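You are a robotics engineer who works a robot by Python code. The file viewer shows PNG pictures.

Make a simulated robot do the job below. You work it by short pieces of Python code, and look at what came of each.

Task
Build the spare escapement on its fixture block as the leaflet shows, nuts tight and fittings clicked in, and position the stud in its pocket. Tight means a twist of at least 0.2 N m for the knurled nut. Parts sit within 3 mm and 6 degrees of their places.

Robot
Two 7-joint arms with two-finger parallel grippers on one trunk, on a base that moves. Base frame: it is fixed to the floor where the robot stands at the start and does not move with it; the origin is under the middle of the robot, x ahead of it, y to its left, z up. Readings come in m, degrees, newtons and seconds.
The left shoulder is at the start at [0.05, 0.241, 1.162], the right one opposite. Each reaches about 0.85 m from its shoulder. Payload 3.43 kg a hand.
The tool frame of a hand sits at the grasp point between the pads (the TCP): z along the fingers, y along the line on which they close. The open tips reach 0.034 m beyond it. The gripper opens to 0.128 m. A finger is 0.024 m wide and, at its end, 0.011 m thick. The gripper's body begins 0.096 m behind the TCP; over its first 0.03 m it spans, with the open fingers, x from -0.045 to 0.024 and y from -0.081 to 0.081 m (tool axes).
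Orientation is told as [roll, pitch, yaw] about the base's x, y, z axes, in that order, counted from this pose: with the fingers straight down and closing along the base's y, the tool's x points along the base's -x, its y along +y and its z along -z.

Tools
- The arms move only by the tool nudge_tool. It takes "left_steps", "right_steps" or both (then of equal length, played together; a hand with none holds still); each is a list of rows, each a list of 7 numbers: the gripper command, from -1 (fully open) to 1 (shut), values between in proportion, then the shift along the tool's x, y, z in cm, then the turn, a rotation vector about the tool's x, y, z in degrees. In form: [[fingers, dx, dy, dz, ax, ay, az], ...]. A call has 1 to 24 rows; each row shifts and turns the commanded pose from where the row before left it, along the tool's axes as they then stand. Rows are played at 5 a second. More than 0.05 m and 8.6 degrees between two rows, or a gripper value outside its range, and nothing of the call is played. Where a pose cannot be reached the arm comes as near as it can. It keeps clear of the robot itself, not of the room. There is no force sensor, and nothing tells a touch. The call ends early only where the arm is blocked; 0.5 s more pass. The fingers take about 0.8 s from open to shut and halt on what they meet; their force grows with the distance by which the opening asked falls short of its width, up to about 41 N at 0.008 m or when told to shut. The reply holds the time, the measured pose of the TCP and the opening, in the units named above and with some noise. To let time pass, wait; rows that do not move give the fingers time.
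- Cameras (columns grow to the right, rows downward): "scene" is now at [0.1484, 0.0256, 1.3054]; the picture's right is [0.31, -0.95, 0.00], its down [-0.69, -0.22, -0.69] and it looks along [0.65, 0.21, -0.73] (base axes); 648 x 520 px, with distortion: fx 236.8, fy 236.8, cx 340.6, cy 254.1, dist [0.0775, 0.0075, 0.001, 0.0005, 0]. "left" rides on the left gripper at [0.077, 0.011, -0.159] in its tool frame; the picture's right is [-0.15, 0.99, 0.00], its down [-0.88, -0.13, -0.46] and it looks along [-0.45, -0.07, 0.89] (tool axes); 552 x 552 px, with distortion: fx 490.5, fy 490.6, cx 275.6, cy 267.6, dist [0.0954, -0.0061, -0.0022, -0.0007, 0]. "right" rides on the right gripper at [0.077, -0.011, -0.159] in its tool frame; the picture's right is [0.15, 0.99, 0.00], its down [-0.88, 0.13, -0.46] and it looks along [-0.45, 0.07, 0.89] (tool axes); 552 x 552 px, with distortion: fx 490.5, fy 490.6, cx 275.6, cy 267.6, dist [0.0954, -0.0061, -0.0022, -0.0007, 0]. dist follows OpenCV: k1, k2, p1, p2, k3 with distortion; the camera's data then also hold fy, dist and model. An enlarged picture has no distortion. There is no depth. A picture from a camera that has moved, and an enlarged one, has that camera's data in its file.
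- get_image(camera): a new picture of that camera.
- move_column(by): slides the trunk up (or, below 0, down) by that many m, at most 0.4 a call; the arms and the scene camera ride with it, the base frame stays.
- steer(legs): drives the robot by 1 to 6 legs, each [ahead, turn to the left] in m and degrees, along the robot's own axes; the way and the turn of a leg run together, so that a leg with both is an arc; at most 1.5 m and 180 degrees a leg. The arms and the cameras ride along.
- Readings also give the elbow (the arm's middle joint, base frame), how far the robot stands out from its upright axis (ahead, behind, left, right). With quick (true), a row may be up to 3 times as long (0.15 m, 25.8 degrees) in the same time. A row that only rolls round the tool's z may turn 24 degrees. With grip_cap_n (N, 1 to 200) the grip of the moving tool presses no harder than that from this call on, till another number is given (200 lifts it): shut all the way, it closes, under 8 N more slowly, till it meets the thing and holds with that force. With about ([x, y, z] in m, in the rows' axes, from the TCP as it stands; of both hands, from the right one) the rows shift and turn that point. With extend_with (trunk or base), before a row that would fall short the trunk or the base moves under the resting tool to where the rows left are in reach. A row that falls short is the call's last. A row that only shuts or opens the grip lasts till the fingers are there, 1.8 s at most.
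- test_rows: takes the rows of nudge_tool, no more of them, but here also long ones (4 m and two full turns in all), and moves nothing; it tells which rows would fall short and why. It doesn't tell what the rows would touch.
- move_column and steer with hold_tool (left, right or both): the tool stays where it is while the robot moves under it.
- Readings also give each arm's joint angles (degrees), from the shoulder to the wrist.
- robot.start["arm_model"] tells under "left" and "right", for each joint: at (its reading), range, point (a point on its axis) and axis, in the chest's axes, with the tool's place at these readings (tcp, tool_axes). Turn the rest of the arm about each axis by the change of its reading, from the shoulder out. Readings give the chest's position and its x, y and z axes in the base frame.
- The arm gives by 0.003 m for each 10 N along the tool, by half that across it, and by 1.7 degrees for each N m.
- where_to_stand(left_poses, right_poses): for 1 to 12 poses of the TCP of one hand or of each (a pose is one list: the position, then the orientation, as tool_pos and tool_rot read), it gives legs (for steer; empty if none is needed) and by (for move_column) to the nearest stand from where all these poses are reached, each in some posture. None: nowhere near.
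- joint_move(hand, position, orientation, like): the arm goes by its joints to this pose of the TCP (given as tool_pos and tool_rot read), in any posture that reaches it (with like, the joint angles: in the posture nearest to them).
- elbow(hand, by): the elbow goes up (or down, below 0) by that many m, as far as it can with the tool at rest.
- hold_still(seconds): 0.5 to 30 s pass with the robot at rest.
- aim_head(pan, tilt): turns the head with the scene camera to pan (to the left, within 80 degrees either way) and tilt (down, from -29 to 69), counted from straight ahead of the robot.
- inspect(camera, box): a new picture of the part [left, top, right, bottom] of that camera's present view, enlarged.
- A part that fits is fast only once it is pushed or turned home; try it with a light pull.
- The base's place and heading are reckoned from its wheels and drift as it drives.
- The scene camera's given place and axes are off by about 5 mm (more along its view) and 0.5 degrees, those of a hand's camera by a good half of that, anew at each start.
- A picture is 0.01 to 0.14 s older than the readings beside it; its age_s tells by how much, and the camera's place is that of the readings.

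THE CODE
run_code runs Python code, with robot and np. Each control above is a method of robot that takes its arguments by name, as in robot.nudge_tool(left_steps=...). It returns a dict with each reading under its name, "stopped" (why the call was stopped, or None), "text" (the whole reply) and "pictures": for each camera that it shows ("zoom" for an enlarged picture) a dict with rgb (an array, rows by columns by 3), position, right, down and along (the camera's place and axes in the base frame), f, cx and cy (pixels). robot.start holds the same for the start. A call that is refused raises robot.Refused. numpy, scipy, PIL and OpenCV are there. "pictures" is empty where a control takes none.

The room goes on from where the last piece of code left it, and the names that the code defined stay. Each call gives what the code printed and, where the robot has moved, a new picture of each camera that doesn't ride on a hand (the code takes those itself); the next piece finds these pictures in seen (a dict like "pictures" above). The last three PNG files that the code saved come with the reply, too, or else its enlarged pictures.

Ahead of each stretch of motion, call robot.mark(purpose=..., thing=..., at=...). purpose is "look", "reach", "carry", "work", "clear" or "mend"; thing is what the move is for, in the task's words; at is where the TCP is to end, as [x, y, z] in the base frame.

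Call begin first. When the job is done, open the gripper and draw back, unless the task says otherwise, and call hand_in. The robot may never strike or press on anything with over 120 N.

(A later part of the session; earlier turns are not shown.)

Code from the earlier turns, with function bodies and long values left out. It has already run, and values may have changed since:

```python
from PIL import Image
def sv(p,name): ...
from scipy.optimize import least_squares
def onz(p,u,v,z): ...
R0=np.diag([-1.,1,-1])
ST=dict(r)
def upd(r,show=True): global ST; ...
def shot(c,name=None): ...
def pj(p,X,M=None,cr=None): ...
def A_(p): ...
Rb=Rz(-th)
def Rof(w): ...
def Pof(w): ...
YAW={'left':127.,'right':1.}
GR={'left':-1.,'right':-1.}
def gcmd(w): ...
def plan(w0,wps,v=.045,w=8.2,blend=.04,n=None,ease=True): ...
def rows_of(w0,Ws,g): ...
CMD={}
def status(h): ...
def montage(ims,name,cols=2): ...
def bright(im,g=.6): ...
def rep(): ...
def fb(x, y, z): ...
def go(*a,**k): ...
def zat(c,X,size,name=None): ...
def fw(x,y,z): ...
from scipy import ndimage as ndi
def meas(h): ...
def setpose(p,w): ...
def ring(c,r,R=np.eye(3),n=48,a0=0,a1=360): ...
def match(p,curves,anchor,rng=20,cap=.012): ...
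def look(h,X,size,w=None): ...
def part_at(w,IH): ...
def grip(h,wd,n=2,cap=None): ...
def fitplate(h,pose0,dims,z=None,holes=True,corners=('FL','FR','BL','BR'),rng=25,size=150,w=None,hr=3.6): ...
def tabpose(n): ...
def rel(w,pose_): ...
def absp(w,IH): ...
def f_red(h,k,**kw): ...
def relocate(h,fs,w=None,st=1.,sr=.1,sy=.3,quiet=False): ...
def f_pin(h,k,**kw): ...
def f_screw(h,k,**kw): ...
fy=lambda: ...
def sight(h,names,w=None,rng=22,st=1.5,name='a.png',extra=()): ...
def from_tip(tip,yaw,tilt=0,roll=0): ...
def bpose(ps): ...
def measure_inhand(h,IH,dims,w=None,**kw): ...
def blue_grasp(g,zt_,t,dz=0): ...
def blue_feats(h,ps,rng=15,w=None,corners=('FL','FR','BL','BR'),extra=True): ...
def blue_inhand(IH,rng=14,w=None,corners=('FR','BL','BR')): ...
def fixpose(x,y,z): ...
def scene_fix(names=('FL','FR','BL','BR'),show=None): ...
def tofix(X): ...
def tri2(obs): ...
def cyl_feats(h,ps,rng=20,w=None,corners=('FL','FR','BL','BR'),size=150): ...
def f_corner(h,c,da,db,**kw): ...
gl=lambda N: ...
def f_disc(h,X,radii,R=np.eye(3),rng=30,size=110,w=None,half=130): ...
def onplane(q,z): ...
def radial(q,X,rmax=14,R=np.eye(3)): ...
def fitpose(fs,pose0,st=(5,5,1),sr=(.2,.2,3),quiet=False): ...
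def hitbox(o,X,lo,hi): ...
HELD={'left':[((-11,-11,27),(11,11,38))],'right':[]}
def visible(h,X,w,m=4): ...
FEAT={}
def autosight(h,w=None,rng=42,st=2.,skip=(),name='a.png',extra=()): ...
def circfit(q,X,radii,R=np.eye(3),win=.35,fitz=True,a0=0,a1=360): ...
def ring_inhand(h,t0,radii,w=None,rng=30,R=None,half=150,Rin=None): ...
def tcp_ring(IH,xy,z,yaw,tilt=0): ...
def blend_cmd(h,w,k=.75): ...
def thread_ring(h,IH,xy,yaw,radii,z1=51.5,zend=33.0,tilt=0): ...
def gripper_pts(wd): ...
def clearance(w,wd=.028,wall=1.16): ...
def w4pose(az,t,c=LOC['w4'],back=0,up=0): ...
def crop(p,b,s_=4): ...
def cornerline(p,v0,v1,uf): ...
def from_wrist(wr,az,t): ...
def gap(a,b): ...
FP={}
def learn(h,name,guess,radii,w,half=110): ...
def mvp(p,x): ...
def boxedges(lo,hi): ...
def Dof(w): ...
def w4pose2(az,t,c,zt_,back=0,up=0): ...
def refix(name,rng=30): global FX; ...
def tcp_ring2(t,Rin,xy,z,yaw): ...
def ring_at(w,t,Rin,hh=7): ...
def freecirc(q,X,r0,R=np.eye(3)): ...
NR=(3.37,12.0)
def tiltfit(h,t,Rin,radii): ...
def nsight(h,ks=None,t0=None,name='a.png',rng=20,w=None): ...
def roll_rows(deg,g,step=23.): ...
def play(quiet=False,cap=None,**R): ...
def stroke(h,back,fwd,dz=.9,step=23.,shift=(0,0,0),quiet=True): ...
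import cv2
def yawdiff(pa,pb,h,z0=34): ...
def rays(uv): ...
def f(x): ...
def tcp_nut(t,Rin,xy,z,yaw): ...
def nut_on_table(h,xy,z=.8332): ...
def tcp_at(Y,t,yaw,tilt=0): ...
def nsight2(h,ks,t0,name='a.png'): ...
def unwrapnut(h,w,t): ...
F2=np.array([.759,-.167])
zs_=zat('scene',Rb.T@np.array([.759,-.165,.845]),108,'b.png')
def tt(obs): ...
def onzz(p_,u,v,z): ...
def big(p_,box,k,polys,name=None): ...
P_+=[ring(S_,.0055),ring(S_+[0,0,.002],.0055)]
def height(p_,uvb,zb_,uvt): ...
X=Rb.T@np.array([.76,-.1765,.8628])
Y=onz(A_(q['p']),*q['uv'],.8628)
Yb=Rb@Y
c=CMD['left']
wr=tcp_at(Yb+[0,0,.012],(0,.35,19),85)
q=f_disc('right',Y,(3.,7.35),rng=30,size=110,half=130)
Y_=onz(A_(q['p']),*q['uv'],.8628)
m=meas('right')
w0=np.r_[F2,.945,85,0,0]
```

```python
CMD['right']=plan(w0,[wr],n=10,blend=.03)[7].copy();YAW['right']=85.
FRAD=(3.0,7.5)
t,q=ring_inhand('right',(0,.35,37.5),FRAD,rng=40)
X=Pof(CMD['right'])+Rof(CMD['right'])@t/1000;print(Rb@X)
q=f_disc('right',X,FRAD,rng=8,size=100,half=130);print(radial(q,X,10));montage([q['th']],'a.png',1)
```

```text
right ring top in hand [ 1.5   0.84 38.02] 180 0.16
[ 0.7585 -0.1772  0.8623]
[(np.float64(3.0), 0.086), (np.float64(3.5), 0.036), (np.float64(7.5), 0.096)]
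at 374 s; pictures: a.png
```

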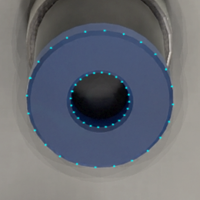

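```python
wr=tcp_at(Rb@X,(0,.35,19.3),85)
go(right=[wr],gr=gcmd(.026),v=.01)
t,q=ring_inhand('right',(0,.35,19.3),FRAD,rng=30)
if np.abs(t-[0,.35,19.3]).max()<2.0:
    grip('right',None,n=1)
    TF,q=ring_inhand('right',t,FRAD,rng=25)
z=look('right',Pof(CMD['right'])+Rof(CMD['right'])@t/1000,100);sv(z,'a.png')
zat('scene',Rb.T@np.array([.759,-.177,.855]),108,'b.png');
```

```text
t 375.2 trunk [-0.333, 0.068]
right: at [ 0.7603 -0.1773  0.8819] ypr [84.95 -0.    0.22] grip 0.0259 q [73.7, 73.4, -79.3, 109.0, 84.0, -87.0, -50.1] elbow [ 0.502 -0.328  1.137] | off cmd mm [ 1.42 -0.13  0.35] deg [-0.05 -0.    0.22]
right ring top in hand [-1.05  0.81 19.58] 180 0.2
right opening 0.0138 t 375.8
right ring top in hand [-0.7   0.45 20.14] 169 0.26
at 376 s; pictures: scene, a.png, b.png
```

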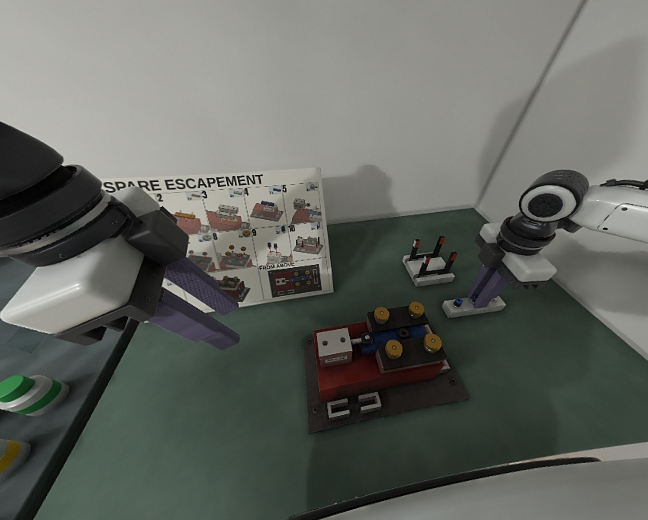

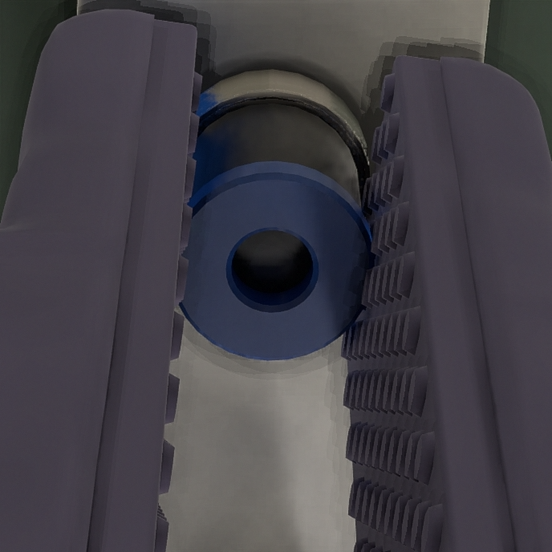

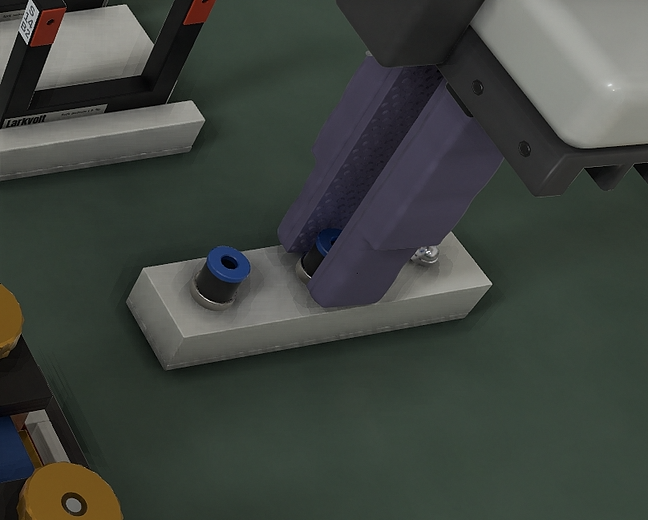

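```python
HELD['right']=[((-9,-9,18),(9,9,42))]
c=CMD['right'];wr=tcp_at(fb(*FP['port1'])+[0,0,.048],TF,90)
W=[np.r_[c[:2],.93,85,0,0],np.r_[c[0]-.01,c[1]+.04,1.025,85,0,0],np.r_[wr[0],wr[1]-.03,1.025,90,0,0],wr]
print(wr);go(right=W,dry=True,blend=.02)
```

```text
[ 0.6813  0.1794  1.003  90.      0.      0.    ]
12 rows every row is in reach
at 376 s; pictures: scene
```

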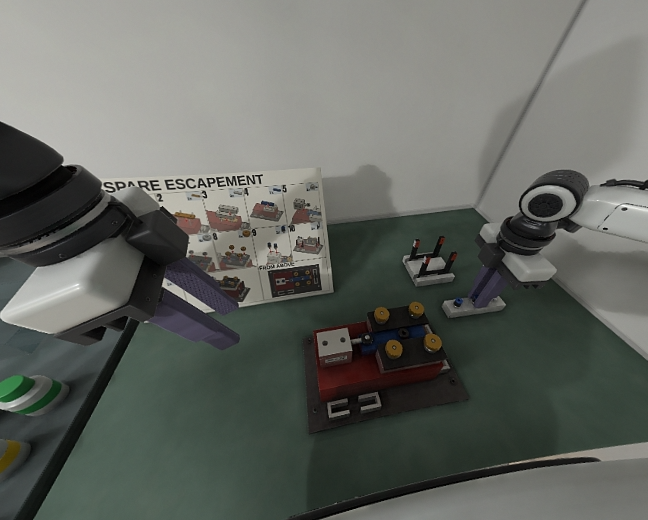

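```python
def goseq(h,segs,g=None,cap=None):
    w0=CMD[h].copy();a=w0;P=[]
    for i,(wps,kw) in enumerate(segs):
        pl=plan(a,wps,**{'ease':i==len(segs)-1,**kw});P.append(pl);a=pl[-1]
    P=np.concatenate(P);N=len(P);rows=rows_of(w0,P,GR[h] if g is None else (g(N) if callable(g) else g))
    nc=int(np.ceil(N/24));cuts=np.linspace(0,N,nc+1).round().astype(int)
    for a,b in zip(cuts[:-1],cuts[1:]):
        r=upd(robot.nudge_tool(**{h+'_steps':rows[a:b]},**({'grip_cap_n':cap} if cap else {})),False)
        CMD[h]=P[b-1].copy();YAW[h]=CMD[h][3];GR[h]=rows[b-1][0]
        if r.get('stopped') or 'short' in r['text']: print(r['text']);break
    print('t',ST['time_s'],N,'rows');status(h);return r
robot.mark(purpose='carry',thing='push-in fitting',at=list(Pof(wr)))
r=goseq('right',[([np.r_[c[:2],c[2]+.024,85,0,0]],dict(v=.008)),(W,dict(blend=.02))])
shot('right','b.png')
t,q=ring_inhand('right',TF,FRAD,rng=25)
w=autosight('right',skip=('boss',),rng=30,extra=[q]);print(part_at(w,(t,R0)))
zl=zat('left',fw(.5,138.7,65),130);zs2=zat('scene',fw(.5,138.7,65),108);montage([bright(zl['rgb'],.7),bright(zs2['rgb'],.7)],'c.png',2)
```

```text
t 379.5 16 rows
right: at [0.6804 0.1819 1.0044] ypr [89.9  -0.14  0.22] grip 0.0138 q [96.2, 17.1, -80.9, 114.1, 100.2, -97.7, 7.6] elbow [ 0.701 -0.115  1.2  ] | off cmd mm [-0.86  2.47  1.36] deg [-0.1  -0.14  0.22]
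right ring top in hand [-1.1   0.52 20.87] 163 0.28
['port2']
relocate [-0.38  2.07  0.31 -0.    0.    0.  ] res px [0.  0.1]
(array([  0.1 , 141.17,  94.38]), array([90.05, -0.  ,  0.  ]))
at 379 s; pictures: scene, b.png, a.png, c.png
```

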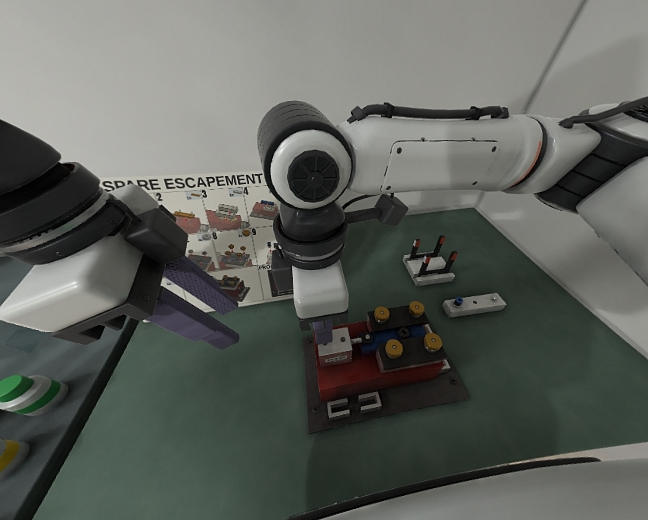

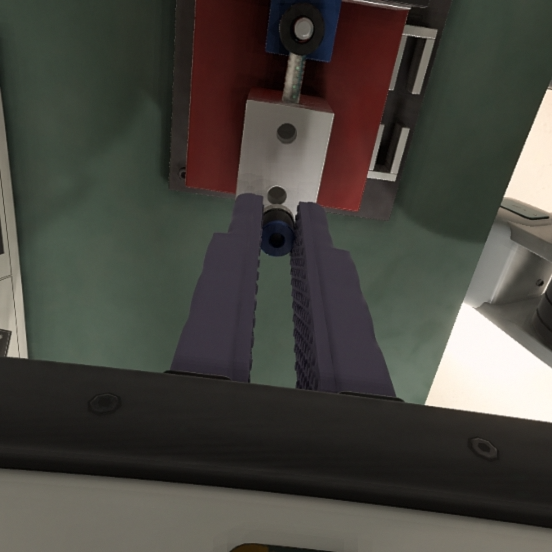

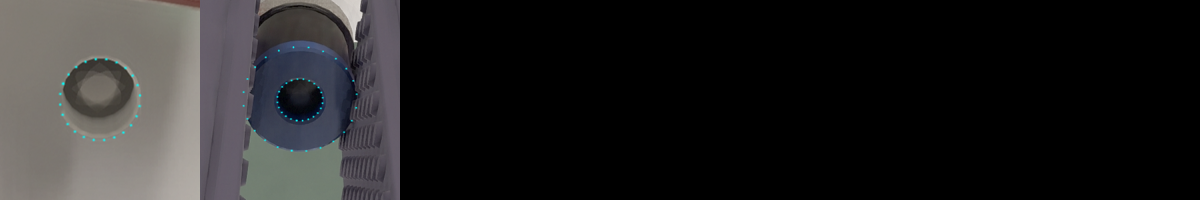

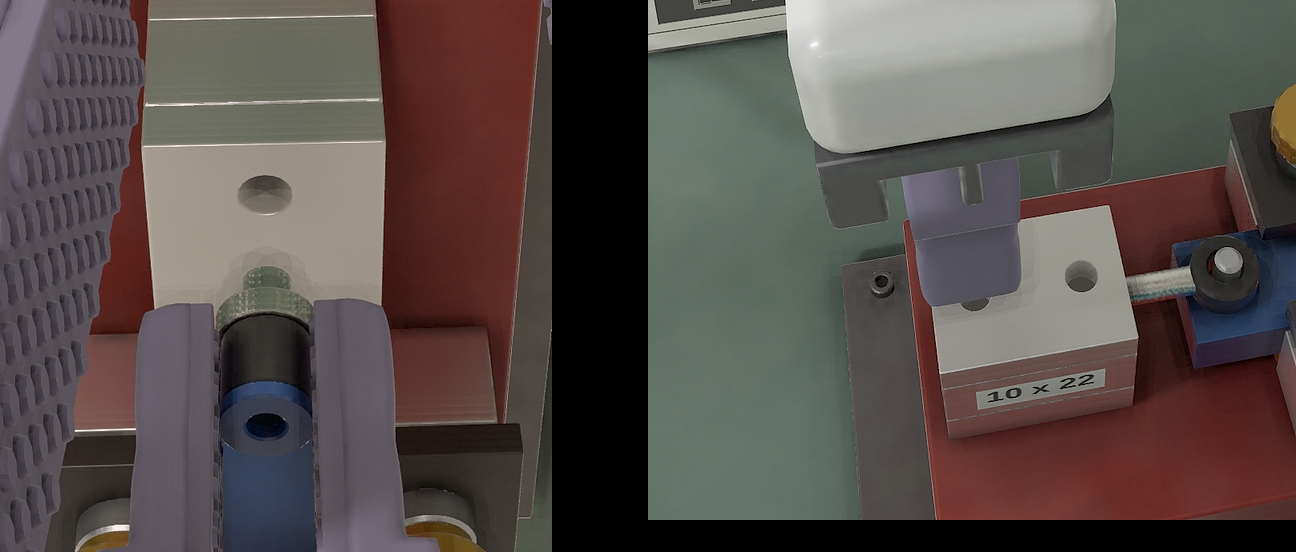

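```python
zprev=z
def zhand(h,t,size=100):
    return look(h,Pof(CMD[h])+Rof(CMD[h])@np.array(t,float)/1000,size)
znow=zhand('right',(-1.05,.81,19.58))
def fitting_rings(top,ax=np.array([0,0,-1.])):
    return [ring(top,.0075),ring(top,.003),ring(top+ax*.016,.008),ring(top+ax*.020,.008),ring(top+ax*.029,.004)]
top=Pof(CMD['right'])+Rof(CMD['right'])@np.array([-.7,.45,20.14])/1000
i1=big(znow,(0,0,552,552),1,fitting_rings(top))
fs=[FEAT[k][1]('right',rng=10,w=w) for k in ['port1','port2']]+[f_disc('right',fw(*FP['spin']),(2.6,),rng=10,size=130,w=w)]
w=relocate('right',fs[:2],CMD['right'],st=2.);print(part_at(w,(TF,R0)))
# left camera: locate by the nuts and port 1
fl=[FEAT[k][1]('left',rng=35) for k in ['port1','nutFL','nutBL']];wl=relocate('left',fl,CMD['left'],st=2.,sr=.15)
zl=look('left',fw(.5,138.7,65),130,wl);top=Pof(w)+Rof(w)@TF/1000
i2=big(zl,(0,0,552,552),1,fitting_rings(top)+[ring(fw(*FP['port1']),.0047)])
montage([bright(zprev['rgb'],.7),i1,i2],'a.png',3);montage([f['th'] for f in fs+fl],'b.png',6)
```

```text
relocate [-0.5   2.05  0.35  0.13  0.    0.  ] res px [ 0.5  0.1 -0.4 -0. ]
(array([  0.05, 140.75,  95.15]), array([90.19, -0.  ,  0.  ]))
relocate [ 0.35 -2.16 -1.    0.43 -0.02 -0.03] res px [-0.1  0.   2.7  4.3 -0.9 -0.8]
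at 379 s; pictures: a.png, b.png
```

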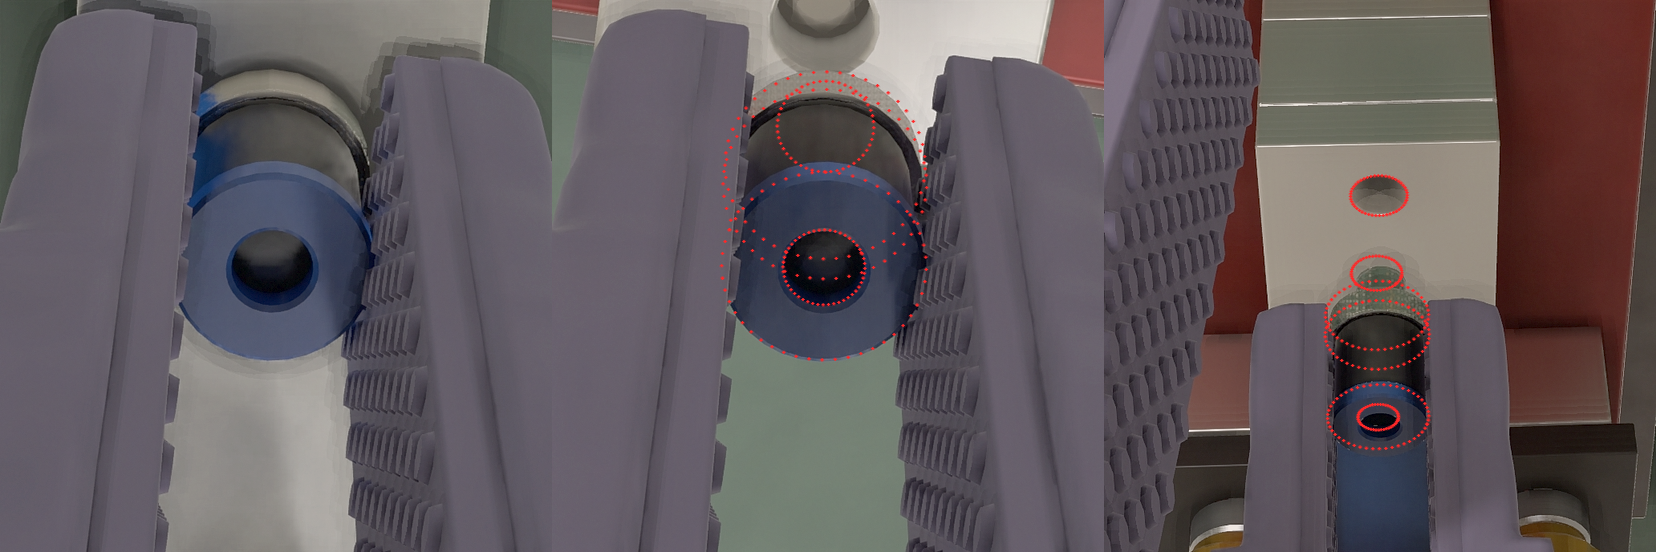

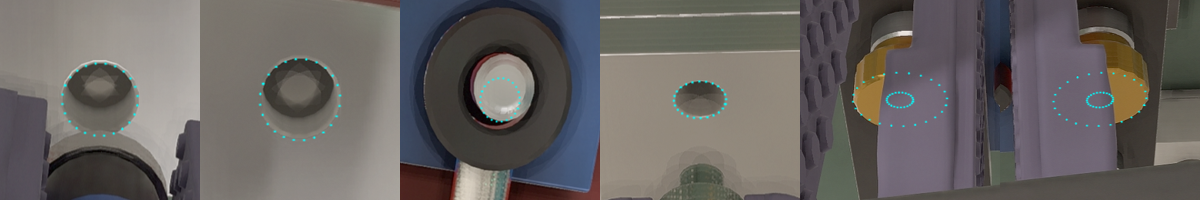

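```python
for k in ('port1','port2'):
    best=[]
    for r_ in (4.3,4.4,4.5,4.6,4.7,4.8):
        q=f_disc('right',fw(*FP[k]),(r_,),rng=8,size=110,w=w,half=70);best.append((r_,round(float(q['sc']),4),np.round(q['b'],1)))
    print(k,best)
q1=f_disc('right',fw(*FP['port1']),(4.5,),rng=8,size=110,w=w,half=70);q2=f_disc('right',fw(*FP['port2']),(4.5,),rng=8,size=110,w=w,half=70)
Image.fromarray(cv2.resize(np.concatenate([q1['th'],q2['th']],1),None,fx=3,fy=3,interpolation=cv2.INTER_CUBIC)).save('a.png')
```

```text
port1 [(4.3, 1.3712, array([-0.5, -6.2])), (4.4, 1.5757, array([-0.5, -4. ])), (4.5, 1.6673, array([-1.2, -3.8])), (4.6, 1.6233, array([-1.8, -3.2])), (4.7, 1.657, array([-1.5, -0.5])), (4.8, 1.7678, array([-0.5,  0. ]))]
port2 [(4.3, 1.4328, array([-0.2, -6.2])), (4.4, 1.577, array([ 0. , -4.5])), (4.5, 1.6769, array([-0.2, -3.8])), (4.6, 1.4422, array([-0.2, -3.2])), (4.7, 1.3617, array([-1.2, -1. ])), (4.8, 1.2064, array([ 0.5, -0.2]))]
at 379 s; pictures: a.png
```

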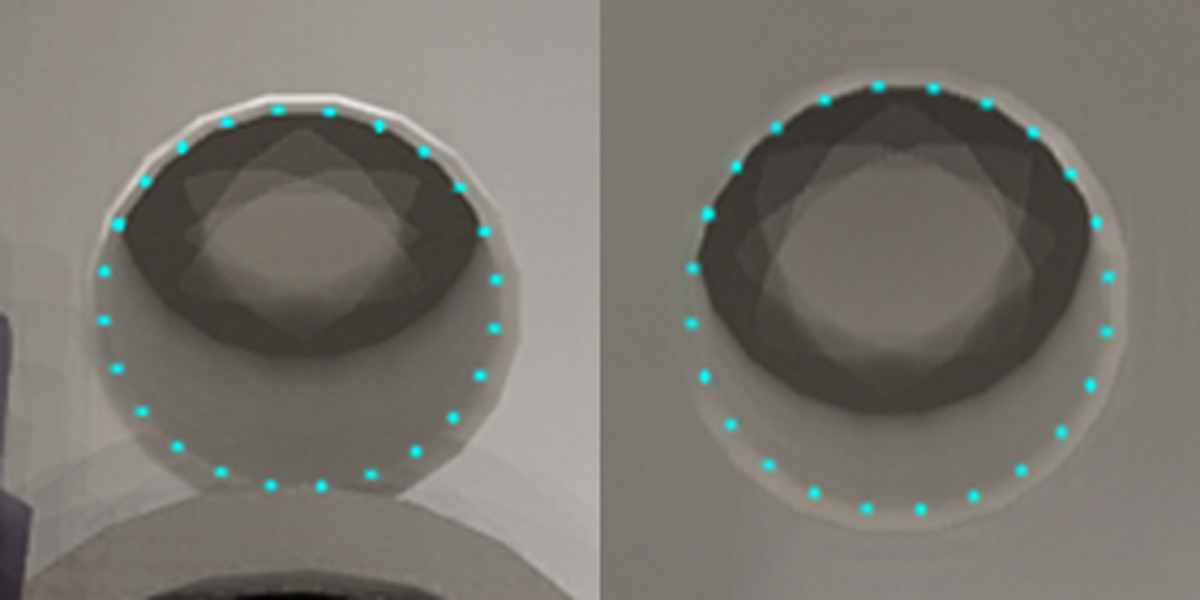

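```python
for k in ('port1','port2'):
    FEAT[k]=(lambda k=k:fw(*FP[k]),lambda h,rng=20,w=None,k=k:f_disc(h,fw(*FP[k]),(4.5,4.9),rng=rng,size=110,w=w,half=70))
w=relocate('right',[q1,q2],CMD['right'],st=2.);print(part_at(w,(TF,R0)))
blend_cmd('right',w,.85)
def fit_at(port,z,yaw=90): return tcp_at(fb(FP[port][0],FP[port][1],z),TF,yaw)
go(right=[fit_at('port1',78.5)],v=.008)
def fsight(ks,name='a.png',port='port1'):
    fs=[FEAT[k][1]('right',rng=25) for k in ks];w=relocate('right',fs,CMD['right'],st=1.5)
    zn=zhand('right',(-1.05,.81,19.58));t,q=ring_inhand('right',TF,FRAD,rng=25)
    print('fitting top',part_at(w,(TF,R0))[0],'by ring',part_at(w,(t,R0))[0])
    zl=look('left',fw(FP[port][0],FP[port][1],55),92,wl);top=Pof(w)+Rof(w)@TF/1000
    i2=big(zl,(0,0,552,552),1,[ring(top,.0075),ring(top-[0,0,.029],.004),ring(fw(*FP[port]),.0045)])
    montage([bright(zn['rgb'],.7),i2,np.concatenate([f['th'] for f in fs])],name,3);return w,t
w,t=fsight(['port2'])
```

```text
relocate [-0.63  2.39  0.4   0.16  0.    0.  ] res px [ 0.5  0.1 -0.4 -0. ]
(array([ -0.08, 141.09,  95.2 ]), array([90.21, -0.  ,  0.  ]))
t 380.5 trunk [-0.333, 0.068]
right: at [0.6806 0.1796 0.9881] ypr [90.01 -0.05  0.17] grip 0.0138 q [95.5, 18.0, -83.2, 115.2, 98.6, -95.6, 7.4] elbow [ 0.7   -0.12   1.192] | off cmd mm [-0.73  0.18  1.38] deg [ 0.01 -0.05  0.17]
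relocate [-0.16 -0.52 -0.11 -0.   -0.    0.  ] res px [ 0. -0.]
right ring top in hand [-0.99  0.5  20.62] 163 0.28
fitting top [  0.39 138.18  78.39] by ring [  0.34 138.47  77.92]
at 380 s; pictures: scene, a.png
```

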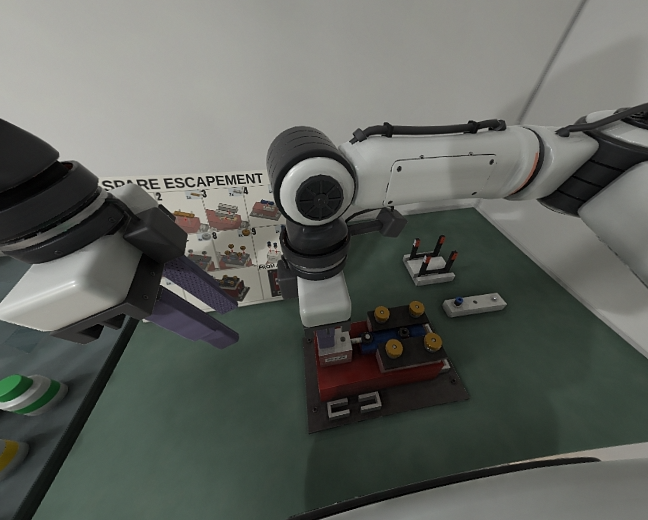

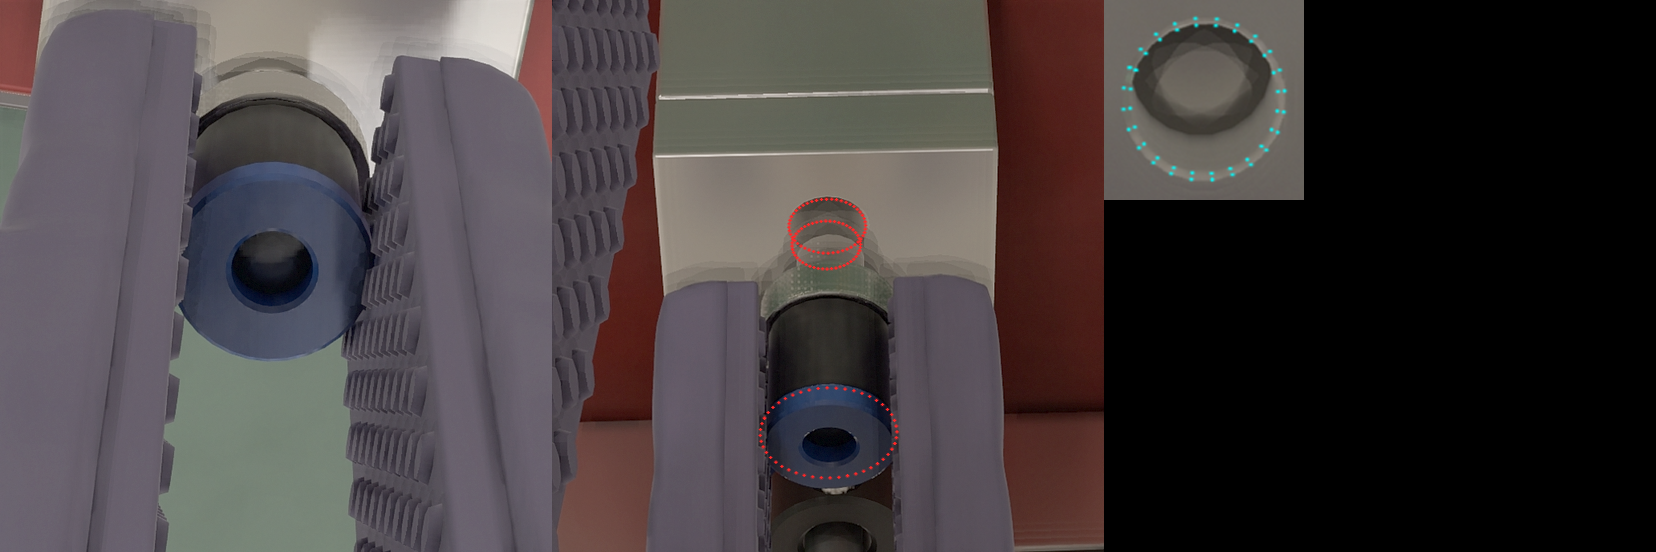

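```python
CMD['right'][:3]+=np.array([-.1,-.65,.6])/1000
go(right=[fit_at('port1',77),fit_at('port1',70)],v=.003,blend=.001)
w,t=fsight(['port2'])
```

```text
t 381.5 trunk [-0.333, 0.068]
right: at [0.6809 0.1789 0.9828] ypr [90.03 -0.12  0.19] grip 0.0138 q [95.0, 18.2, -83.6, 115.4, 98.0, -95.4, 7.3] elbow [ 0.702 -0.121  1.188] | off cmd mm [-0.43 -0.53  4.59] deg [ 0.03 -0.12  0.19]
relocate [-0.4  -0.2  -0.03 -0.01 -0.    0.  ] res px [ 0. -0.]
right ring top in hand [-0.94  0.5  20.51] 164 0.3
fitting top [  0.15 138.5   69.97] by ring [  0.1  138.74  69.61]
at 382 s; pictures: scene, a.png
```

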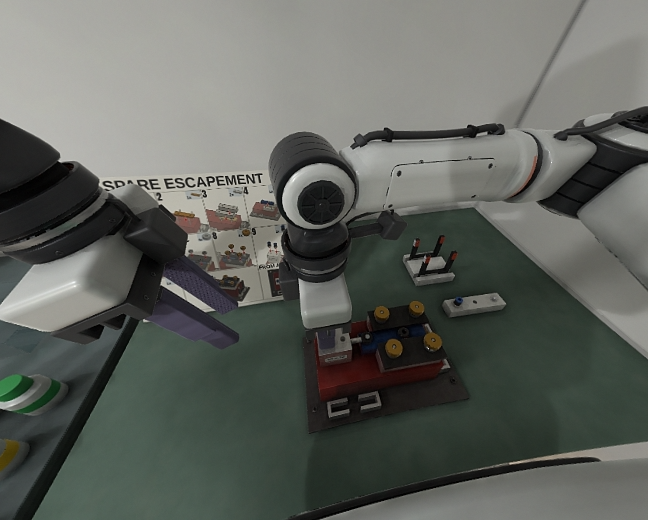

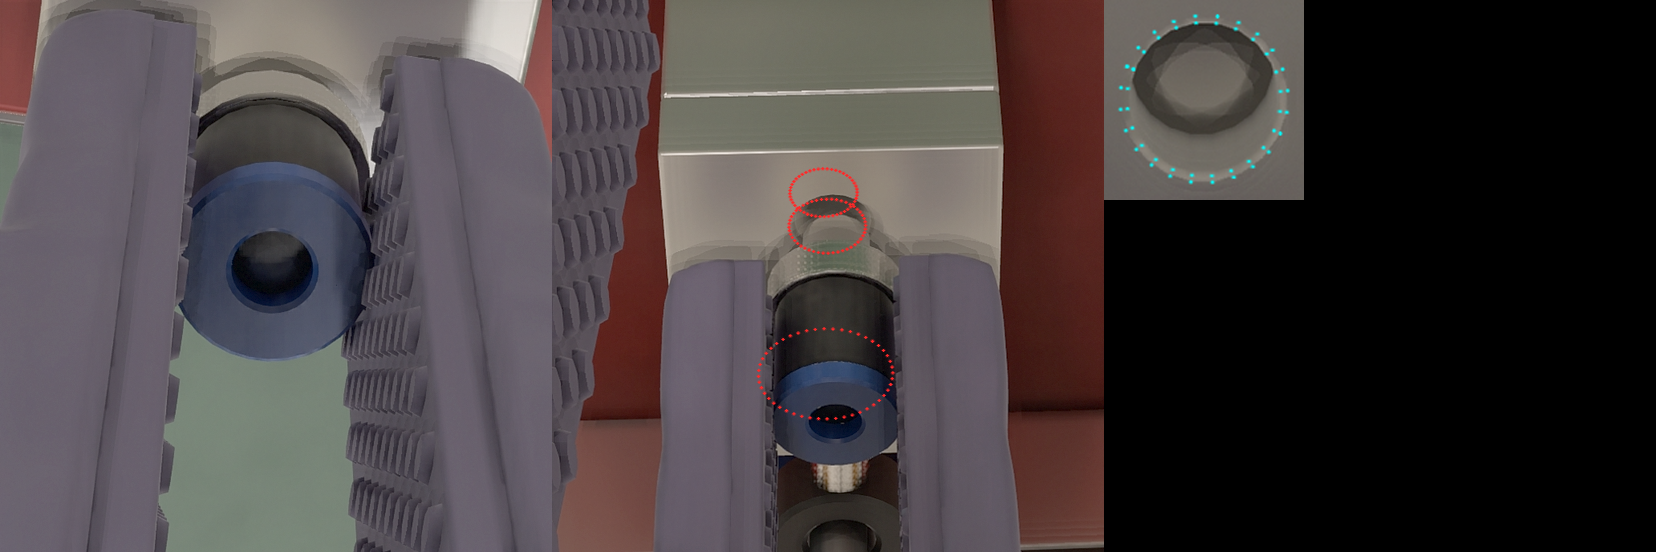

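```python
def fit2cam(ks,anchor='port1',name='a.png',dz=0.):
    global wl
    w0=CMD['right']+[0,0,dz/1000,0,0,0]
    fs=[FEAT[k][1]('right',rng=25,w=w0) for k in ks];w1=relocate('right',fs,w0,st=2.,quiet=True)
    top=Pof(w1)+Rof(w1)@TF/1000
    qa=FEAT[anchor][1]('left',rng=20,w=wl) if isinstance(anchor,str) else anchor()
    qt=f_disc('left',top,(3.0,3.5),rng=50,size=110,w=wl,half=90)
    def f(x):
        wr_=w0+np.r_[x[:3]/1000,0,0,0];wl_=wl+np.r_[x[3:6]/1000,0,0,0];X=Pof(wr_)+Rof(wr_)@TF/1000
        return np.r_[np.concatenate([pj(setpose(q['p'],wr_),q['X'])[0]-q['uv'] for q in fs]),pj(setpose(qa['p'],wl_),qa['X'])[0]-qa['uv'],pj(setpose(qt['p'],wl_),X)[0]-qt['uv'],x[:3]/3,x[3:]/1.5]
    r=least_squares(f,np.zeros(6));w2=w0+np.r_[r.x[:3]/1000,0,0,0]
    print('shift',np.round(r.x,2),'res',np.round(r.fun[:-6],1),'fitting top',part_at(w2,(TF,R0))[0])
    zl=look('left',top-[0,0,.015],92,wl)
    montage([bright(zl['rgb'],.7),np.concatenate([qa['th'],qt['th']]),np.concatenate([q['th'] for q in fs])],name,3);return w2
robot.mark(purpose='mend',thing='push-in fitting',at=list(Pof(fit_at('port1',78))))
CMD['right'][:3]+=np.array([-.2,-1.4,.8])/1000
c=CMD['right'].copy();c[2]=fit_at('port1',77)[2]
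go(right=[c,fit_at('port1',78)],v=.004,blend=.001)
w=fit2cam(['port2'])
```

```text
t 382.4 trunk [-0.333, 0.068]
right: at [0.6812 0.1788 0.9846] ypr [90.02 -0.19  0.23] grip 0.0138 q [95.1, 17.9, -83.4, 115.1, 98.2, -95.5, 7.3] elbow [ 0.699 -0.118  1.192] | off cmd mm [-0.08 -0.65 -1.6 ] deg [ 0.02 -0.19  0.23]
shift [ 0.87 -0.32 -0.84 -0.07 -0.09  0.1 ] res [-0.2 -0.  -0.3  0.   0.3 -0. ] fitting top [  1.42 138.38  77.16]
at 382 s; pictures: scene, a.png
```

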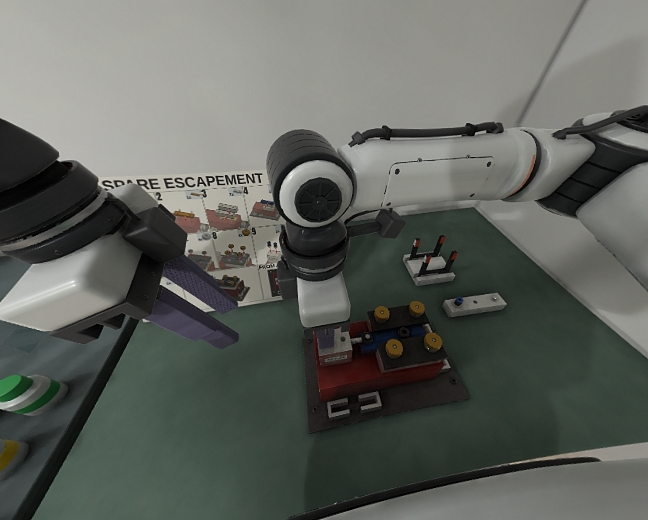

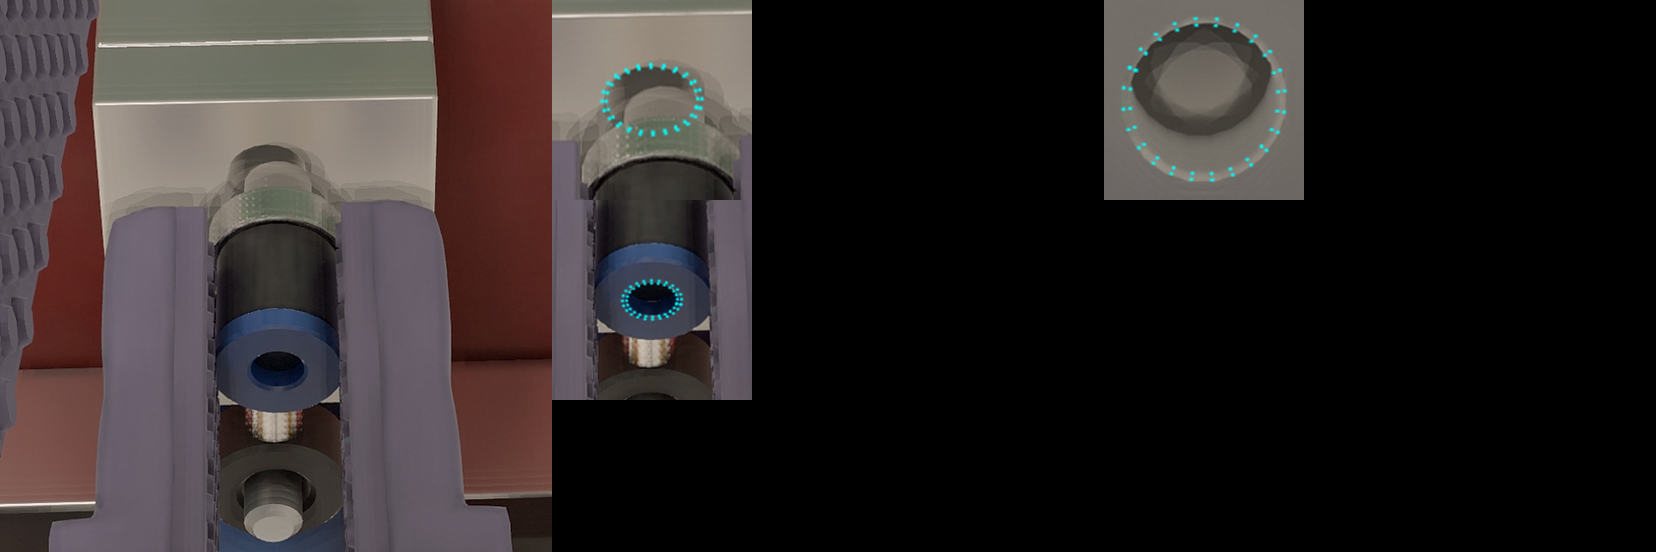

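```python
CMD['right'][:3]+=np.array([.55,0,0])/1000
robot.mark(purpose='carry',thing='push-in fitting',at=list(Pof(fit_at('port1',66.8))))
go(right=[fit_at('port1',72.5)],v=.003)
w=fit2cam(['port2'],dz=1)
```

```text
t 383.1 trunk [-0.333, 0.068]
right: at [0.6803 0.1806 0.9776] ypr [89.99 -0.16  0.2 ] grip 0.0138 q [94.5, 17.9, -83.9, 115.3, 97.4, -95.1, 7.4] elbow [ 0.704 -0.12   1.188] | off cmd mm [-1.03  1.18 -3.07] deg [-0.01 -0.16  0.2 ]
shift [ 0.6  -0.49 -0.08  0.58 -1.32  1.46] res [ 2.1  0.3  3.5 -0.2 -3.3  0.3] fitting top [  1.15 138.21  73.42]
at 383 s; pictures: scene, a.png
```

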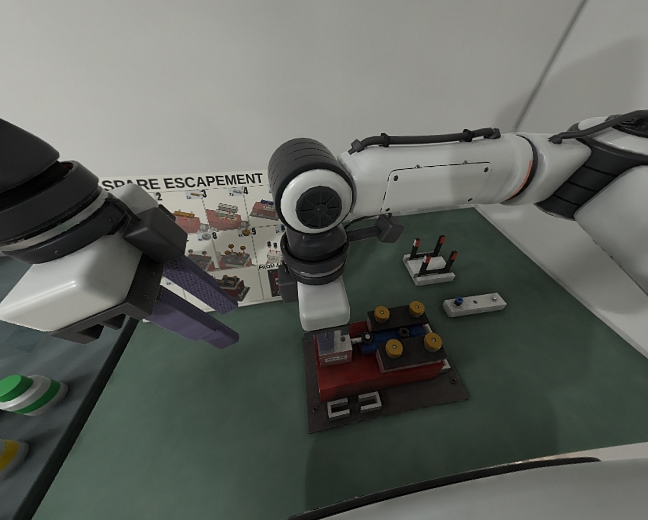

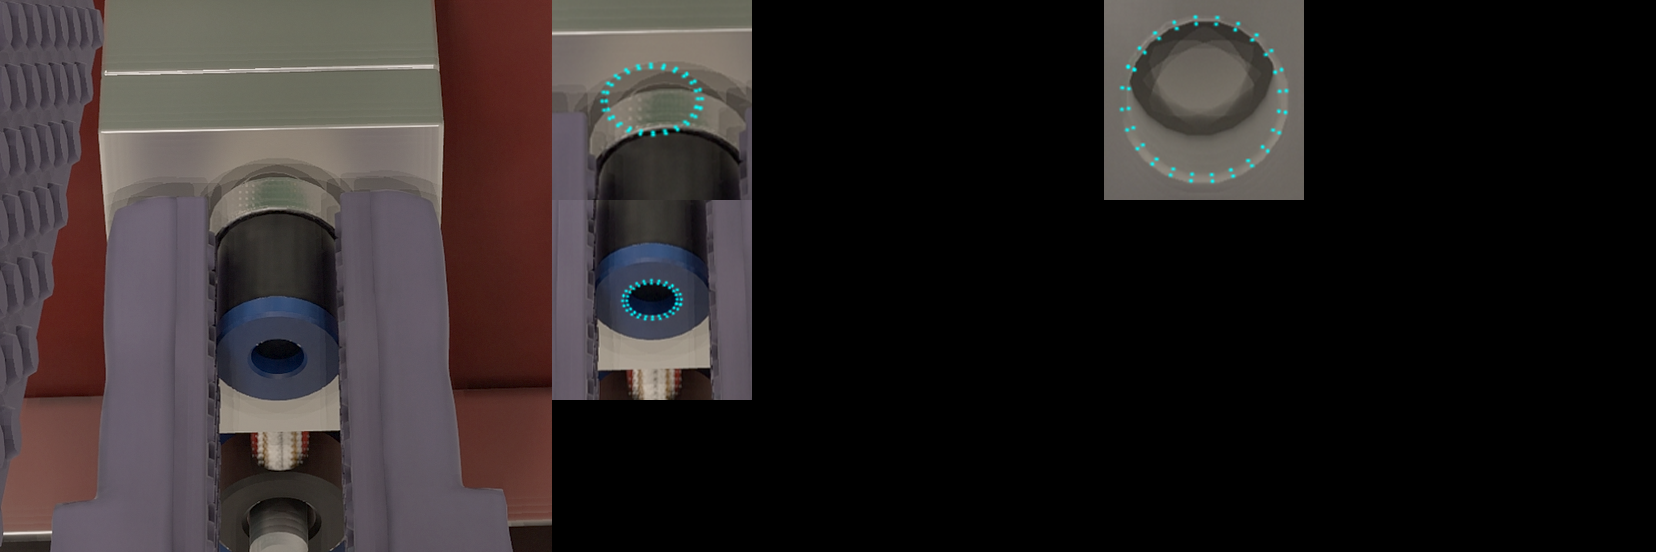

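```python
def lgap(port,name='a.png',ztop=67):
    top=fw(FP[port][0],FP[port][1],ztop);E=[fw(-14,153.5,46.8),fw(14,153.5,46.8)]
    zl=look('left',fw(.5,FP[port][1],56),110,wl)
    uv,sc,b=match(zl,[ring(top,.003),ring(top,.0035),ring(top,.0073,a0=170,a1=310)],top,45)
    e=pj(zl,np.array(E));g=zl['rgb'].astype(float).sum(2);xs=np.linspace(e[0,0],e[1,0],40);ys=np.linspace(e[0,1],e[1,1],40);ds=np.arange(-28,28,.25)
    pr=np.array([ndi.map_coordinates(g,[ys+d,xs],order=1).mean() for d in ds]);j=np.argmax(np.gradient(ndi.gaussian_filter1d(pr,3)))
    k=(pj(zl,top+[0,0,.001])-pj(zl,top))[0,1]
    zt=ztop+(b[1]-ds[j])/k
    im=bright(zl['rgb'],.7);cv2.circle(im,(int(uv[0]),int(uv[1])),3,(255,0,0),-1);cv2.line(im,(int(xs[0]),int(ys[0]+ds[j])),(int(xs[3]),int(ys[3]+ds[j])),(255,0,0),2)
    if name: Image.fromarray(im).save(name)
    print('top height (rel.)',round(zt,2),'edge',ds[j],'b',b);return zt,im
z0,i0=lgap('port1',None,71)
robot.mark(purpose='work',thing='push-in fitting',at=list(Pof(fit_at('port1',66.8))))
go(right=[fit_at('port1',61.5)],v=.003)
z1,i1=lgap('port1',None)
t,q=ring_inhand('right',TF,FRAD,rng=25)
montage([i0,i1,bright(zhand('right',(-1.05,.81,19.58))['rgb'],.7)],'a.png',3)
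```

```text
top height (rel.) 68.69 edge 14.0 b [3.75 1.  ]
t 384.7 trunk [-0.333, 0.068]
right: at [0.681  0.1801 0.9748] ypr [89.99  0.07  0.11] grip 0.0138 q [94.0, 18.1, -84.2, 115.7, 96.6, -94.6, 7.6] elbow [ 0.701 -0.118  1.185] | off cmd mm [-0.28  0.67  5.13] deg [-0.01  0.07  0.11]
top height (rel.) 64.87 edge 14.5 b [4.75 2.75]
right ring top in hand [-0.96  0.48 20.51] 165 0.24
at 385 s; pictures: scene, a.png
```

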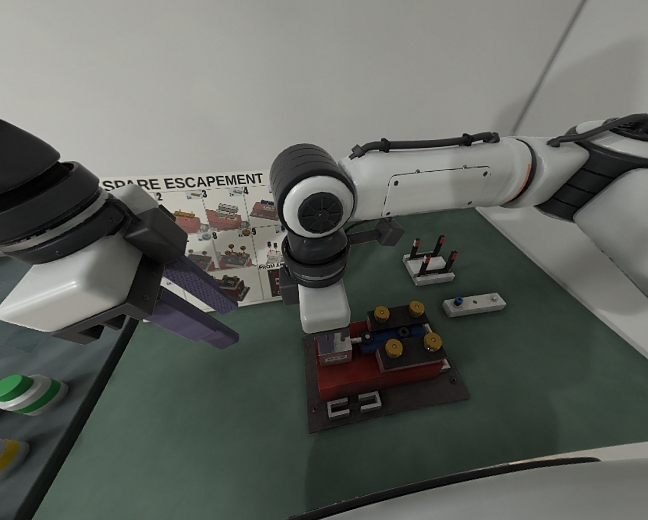

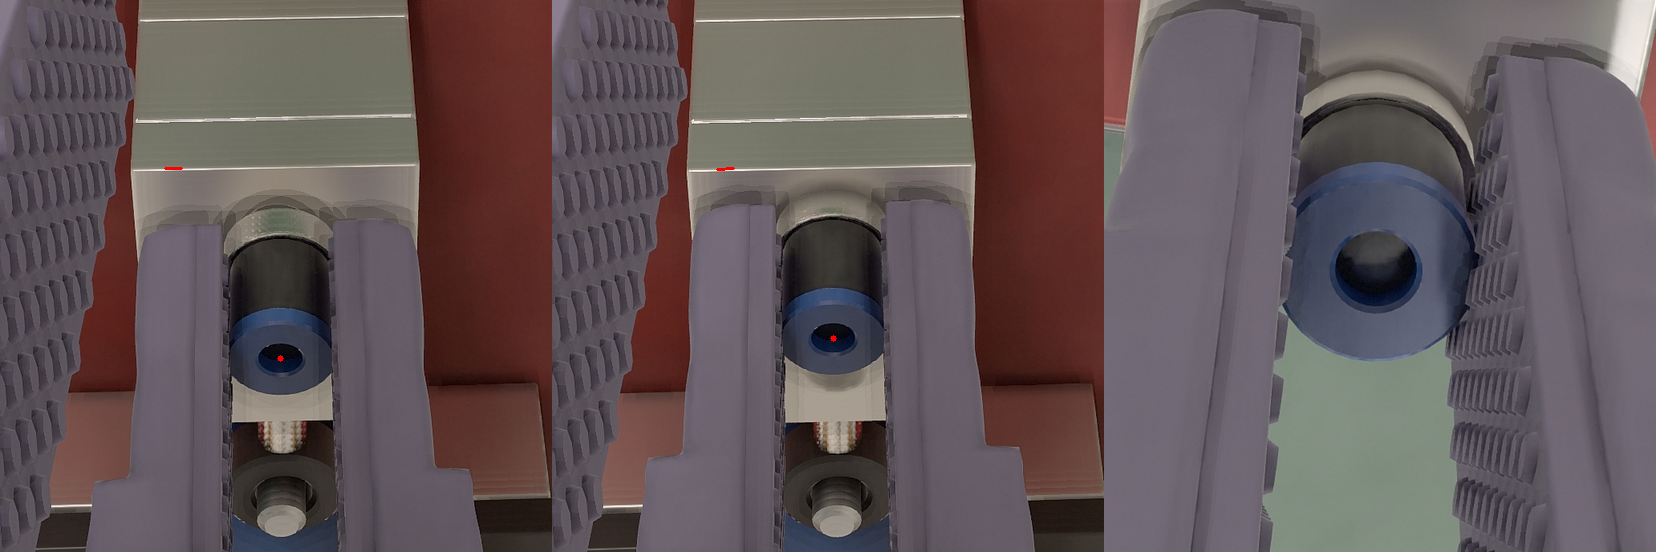

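```python
go(right=[fit_at('port1',57.5)],v=.004)
z2,i2=lgap('port1',None)
go(right=[fit_at('port1',70.5)],v=.004)
z3,i3=lgap('port1',None)
t,q=ring_inhand('right',TF,FRAD,rng=25)
montage([i2,i3,bright(zhand('right',(-1.05,.81,19.58))['rgb'],.7)],'a.png',3)
```

```text
t 385.3 trunk [-0.333, 0.068]
right: at [0.6807 0.1805 0.9759] ypr [89.9   0.12 -0.15] grip 0.0138 q [94.0, 18.1, -84.2, 115.8, 96.4, -94.6, 7.7] elbow [ 0.702 -0.118  1.183] | off cmd mm [-0.6   1.11 10.24] deg [-0.1   0.12 -0.15]
top height (rel.) 64.82 edge 12.0 b [7. 0.]
t 386.6 trunk [-0.333, 0.068]
right: at [0.6798 0.1798 0.9773] ypr [89.91  0.06  0.07] grip 0.0138 q [94.2, 18.2, -83.8, 116.0, 97.0, -95.0, 7.8] elbow [ 0.702 -0.119  1.187] | off cmd mm [-1.47  0.41 -1.39] deg [-0.09  0.06  0.07]
top height (rel.) 74.16 edge -20.75 b [-6.75 18.75]
right ring top in hand [-0.99  0.47 20.54] 162 0.2
at 387 s; pictures: scene, a.png
```

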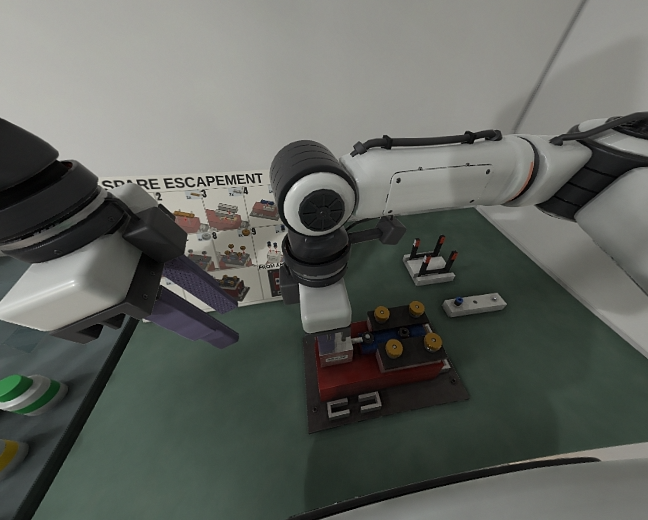

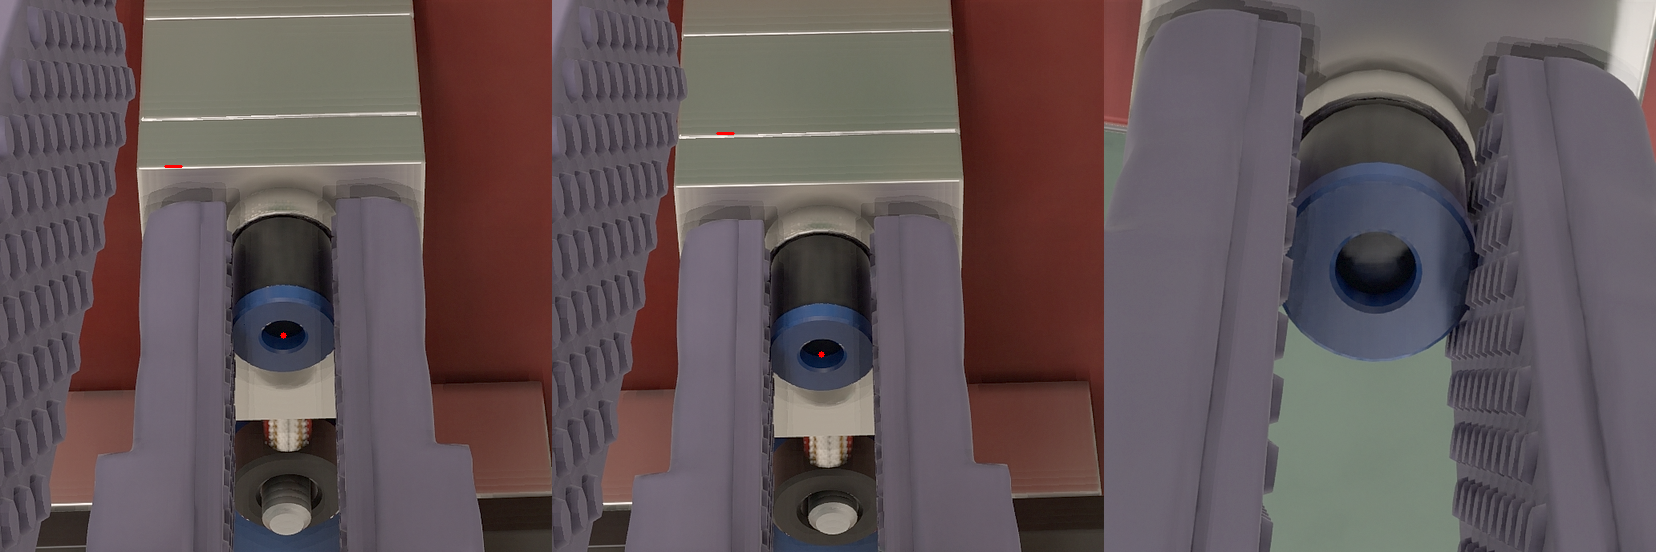

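```python
def lgap(port,name='a.png',ztop=67):
    top=fw(FP[port][0],FP[port][1],ztop);E=[fw(-14,151.0,46.8),fw(14,151.0,46.8)]
    zl=look('left',fw(.5,FP[port][1],56),110,wl)
    uv,sc,b=match(zl,[ring(top,.003),ring(top,.0035),ring(top,.0073,a0=170,a1=310)],top,45)
    e=pj(zl,np.array(E));g=zl['rgb'].astype(float).sum(2);xs=np.linspace(e[0,0],e[1,0],40);ys=np.linspace(e[0,1],e[1,1],40);ds=np.arange(-40,40,.25)
    pr=np.array([ndi.map_coordinates(g,[ys+d,xs],order=1).mean() for d in ds])
    st_=np.array([np.median(pr[j+16:j+40])-np.median(pr[j-40:j-16]) if 40<=j<len(ds)-40 else -99 for j in range(len(ds))])
    gr=np.gradient(ndi.gaussian_filter1d(pr,3));j=np.argmax(gr*(st_>.5*st_.max()))
    k=(pj(zl,top+[0,0,.001])-pj(zl,top))[0,1];zt=ztop+(b[1]-ds[j])/k
    im=bright(zl['rgb'],.7);cv2.circle(im,(int(uv[0]),int(uv[1])),3,(255,0,0),-1);cv2.line(im,(int(xs[0]),int(ys[0]+ds[j])),(int(xs[3]),int(ys[3]+ds[j])),(255,0,0),2)
    if name: Image.fromarray(im).save(name)
    print('top height',round(zt,2),'edge',ds[j],'b',b);return zt,im
z3,i3=lgap('port1',None)
go(right=[fit_at('port1',72.3)],v=.004)
z4,i4=lgap('port1',None);t,q=ring_inhand('right',TF,FRAD,rng=25)
montage([i3,i4],'a.png',2)
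```

```text
top height 68.22 edge 12.0 b [-6.75 18.75]
t 387.2 trunk [-0.333, 0.068]
right: at [0.6803 0.1792 0.9796] ypr [89.88 -0.05  0.1 ] grip 0.0138 q [94.4, 18.0, -83.7, 115.7, 97.3, -95.2, 7.8] elbow [ 0.701 -0.116  1.185] | off cmd mm [-0.95 -0.16 -0.84] deg [-0.12 -0.05  0.1 ]
top height 68.4 edge 18.0 b [-4.5  25.75]
right ring top in hand [-1.01  0.47 20.58] 164 0.2
at 387 s; pictures: scene, a.png
```

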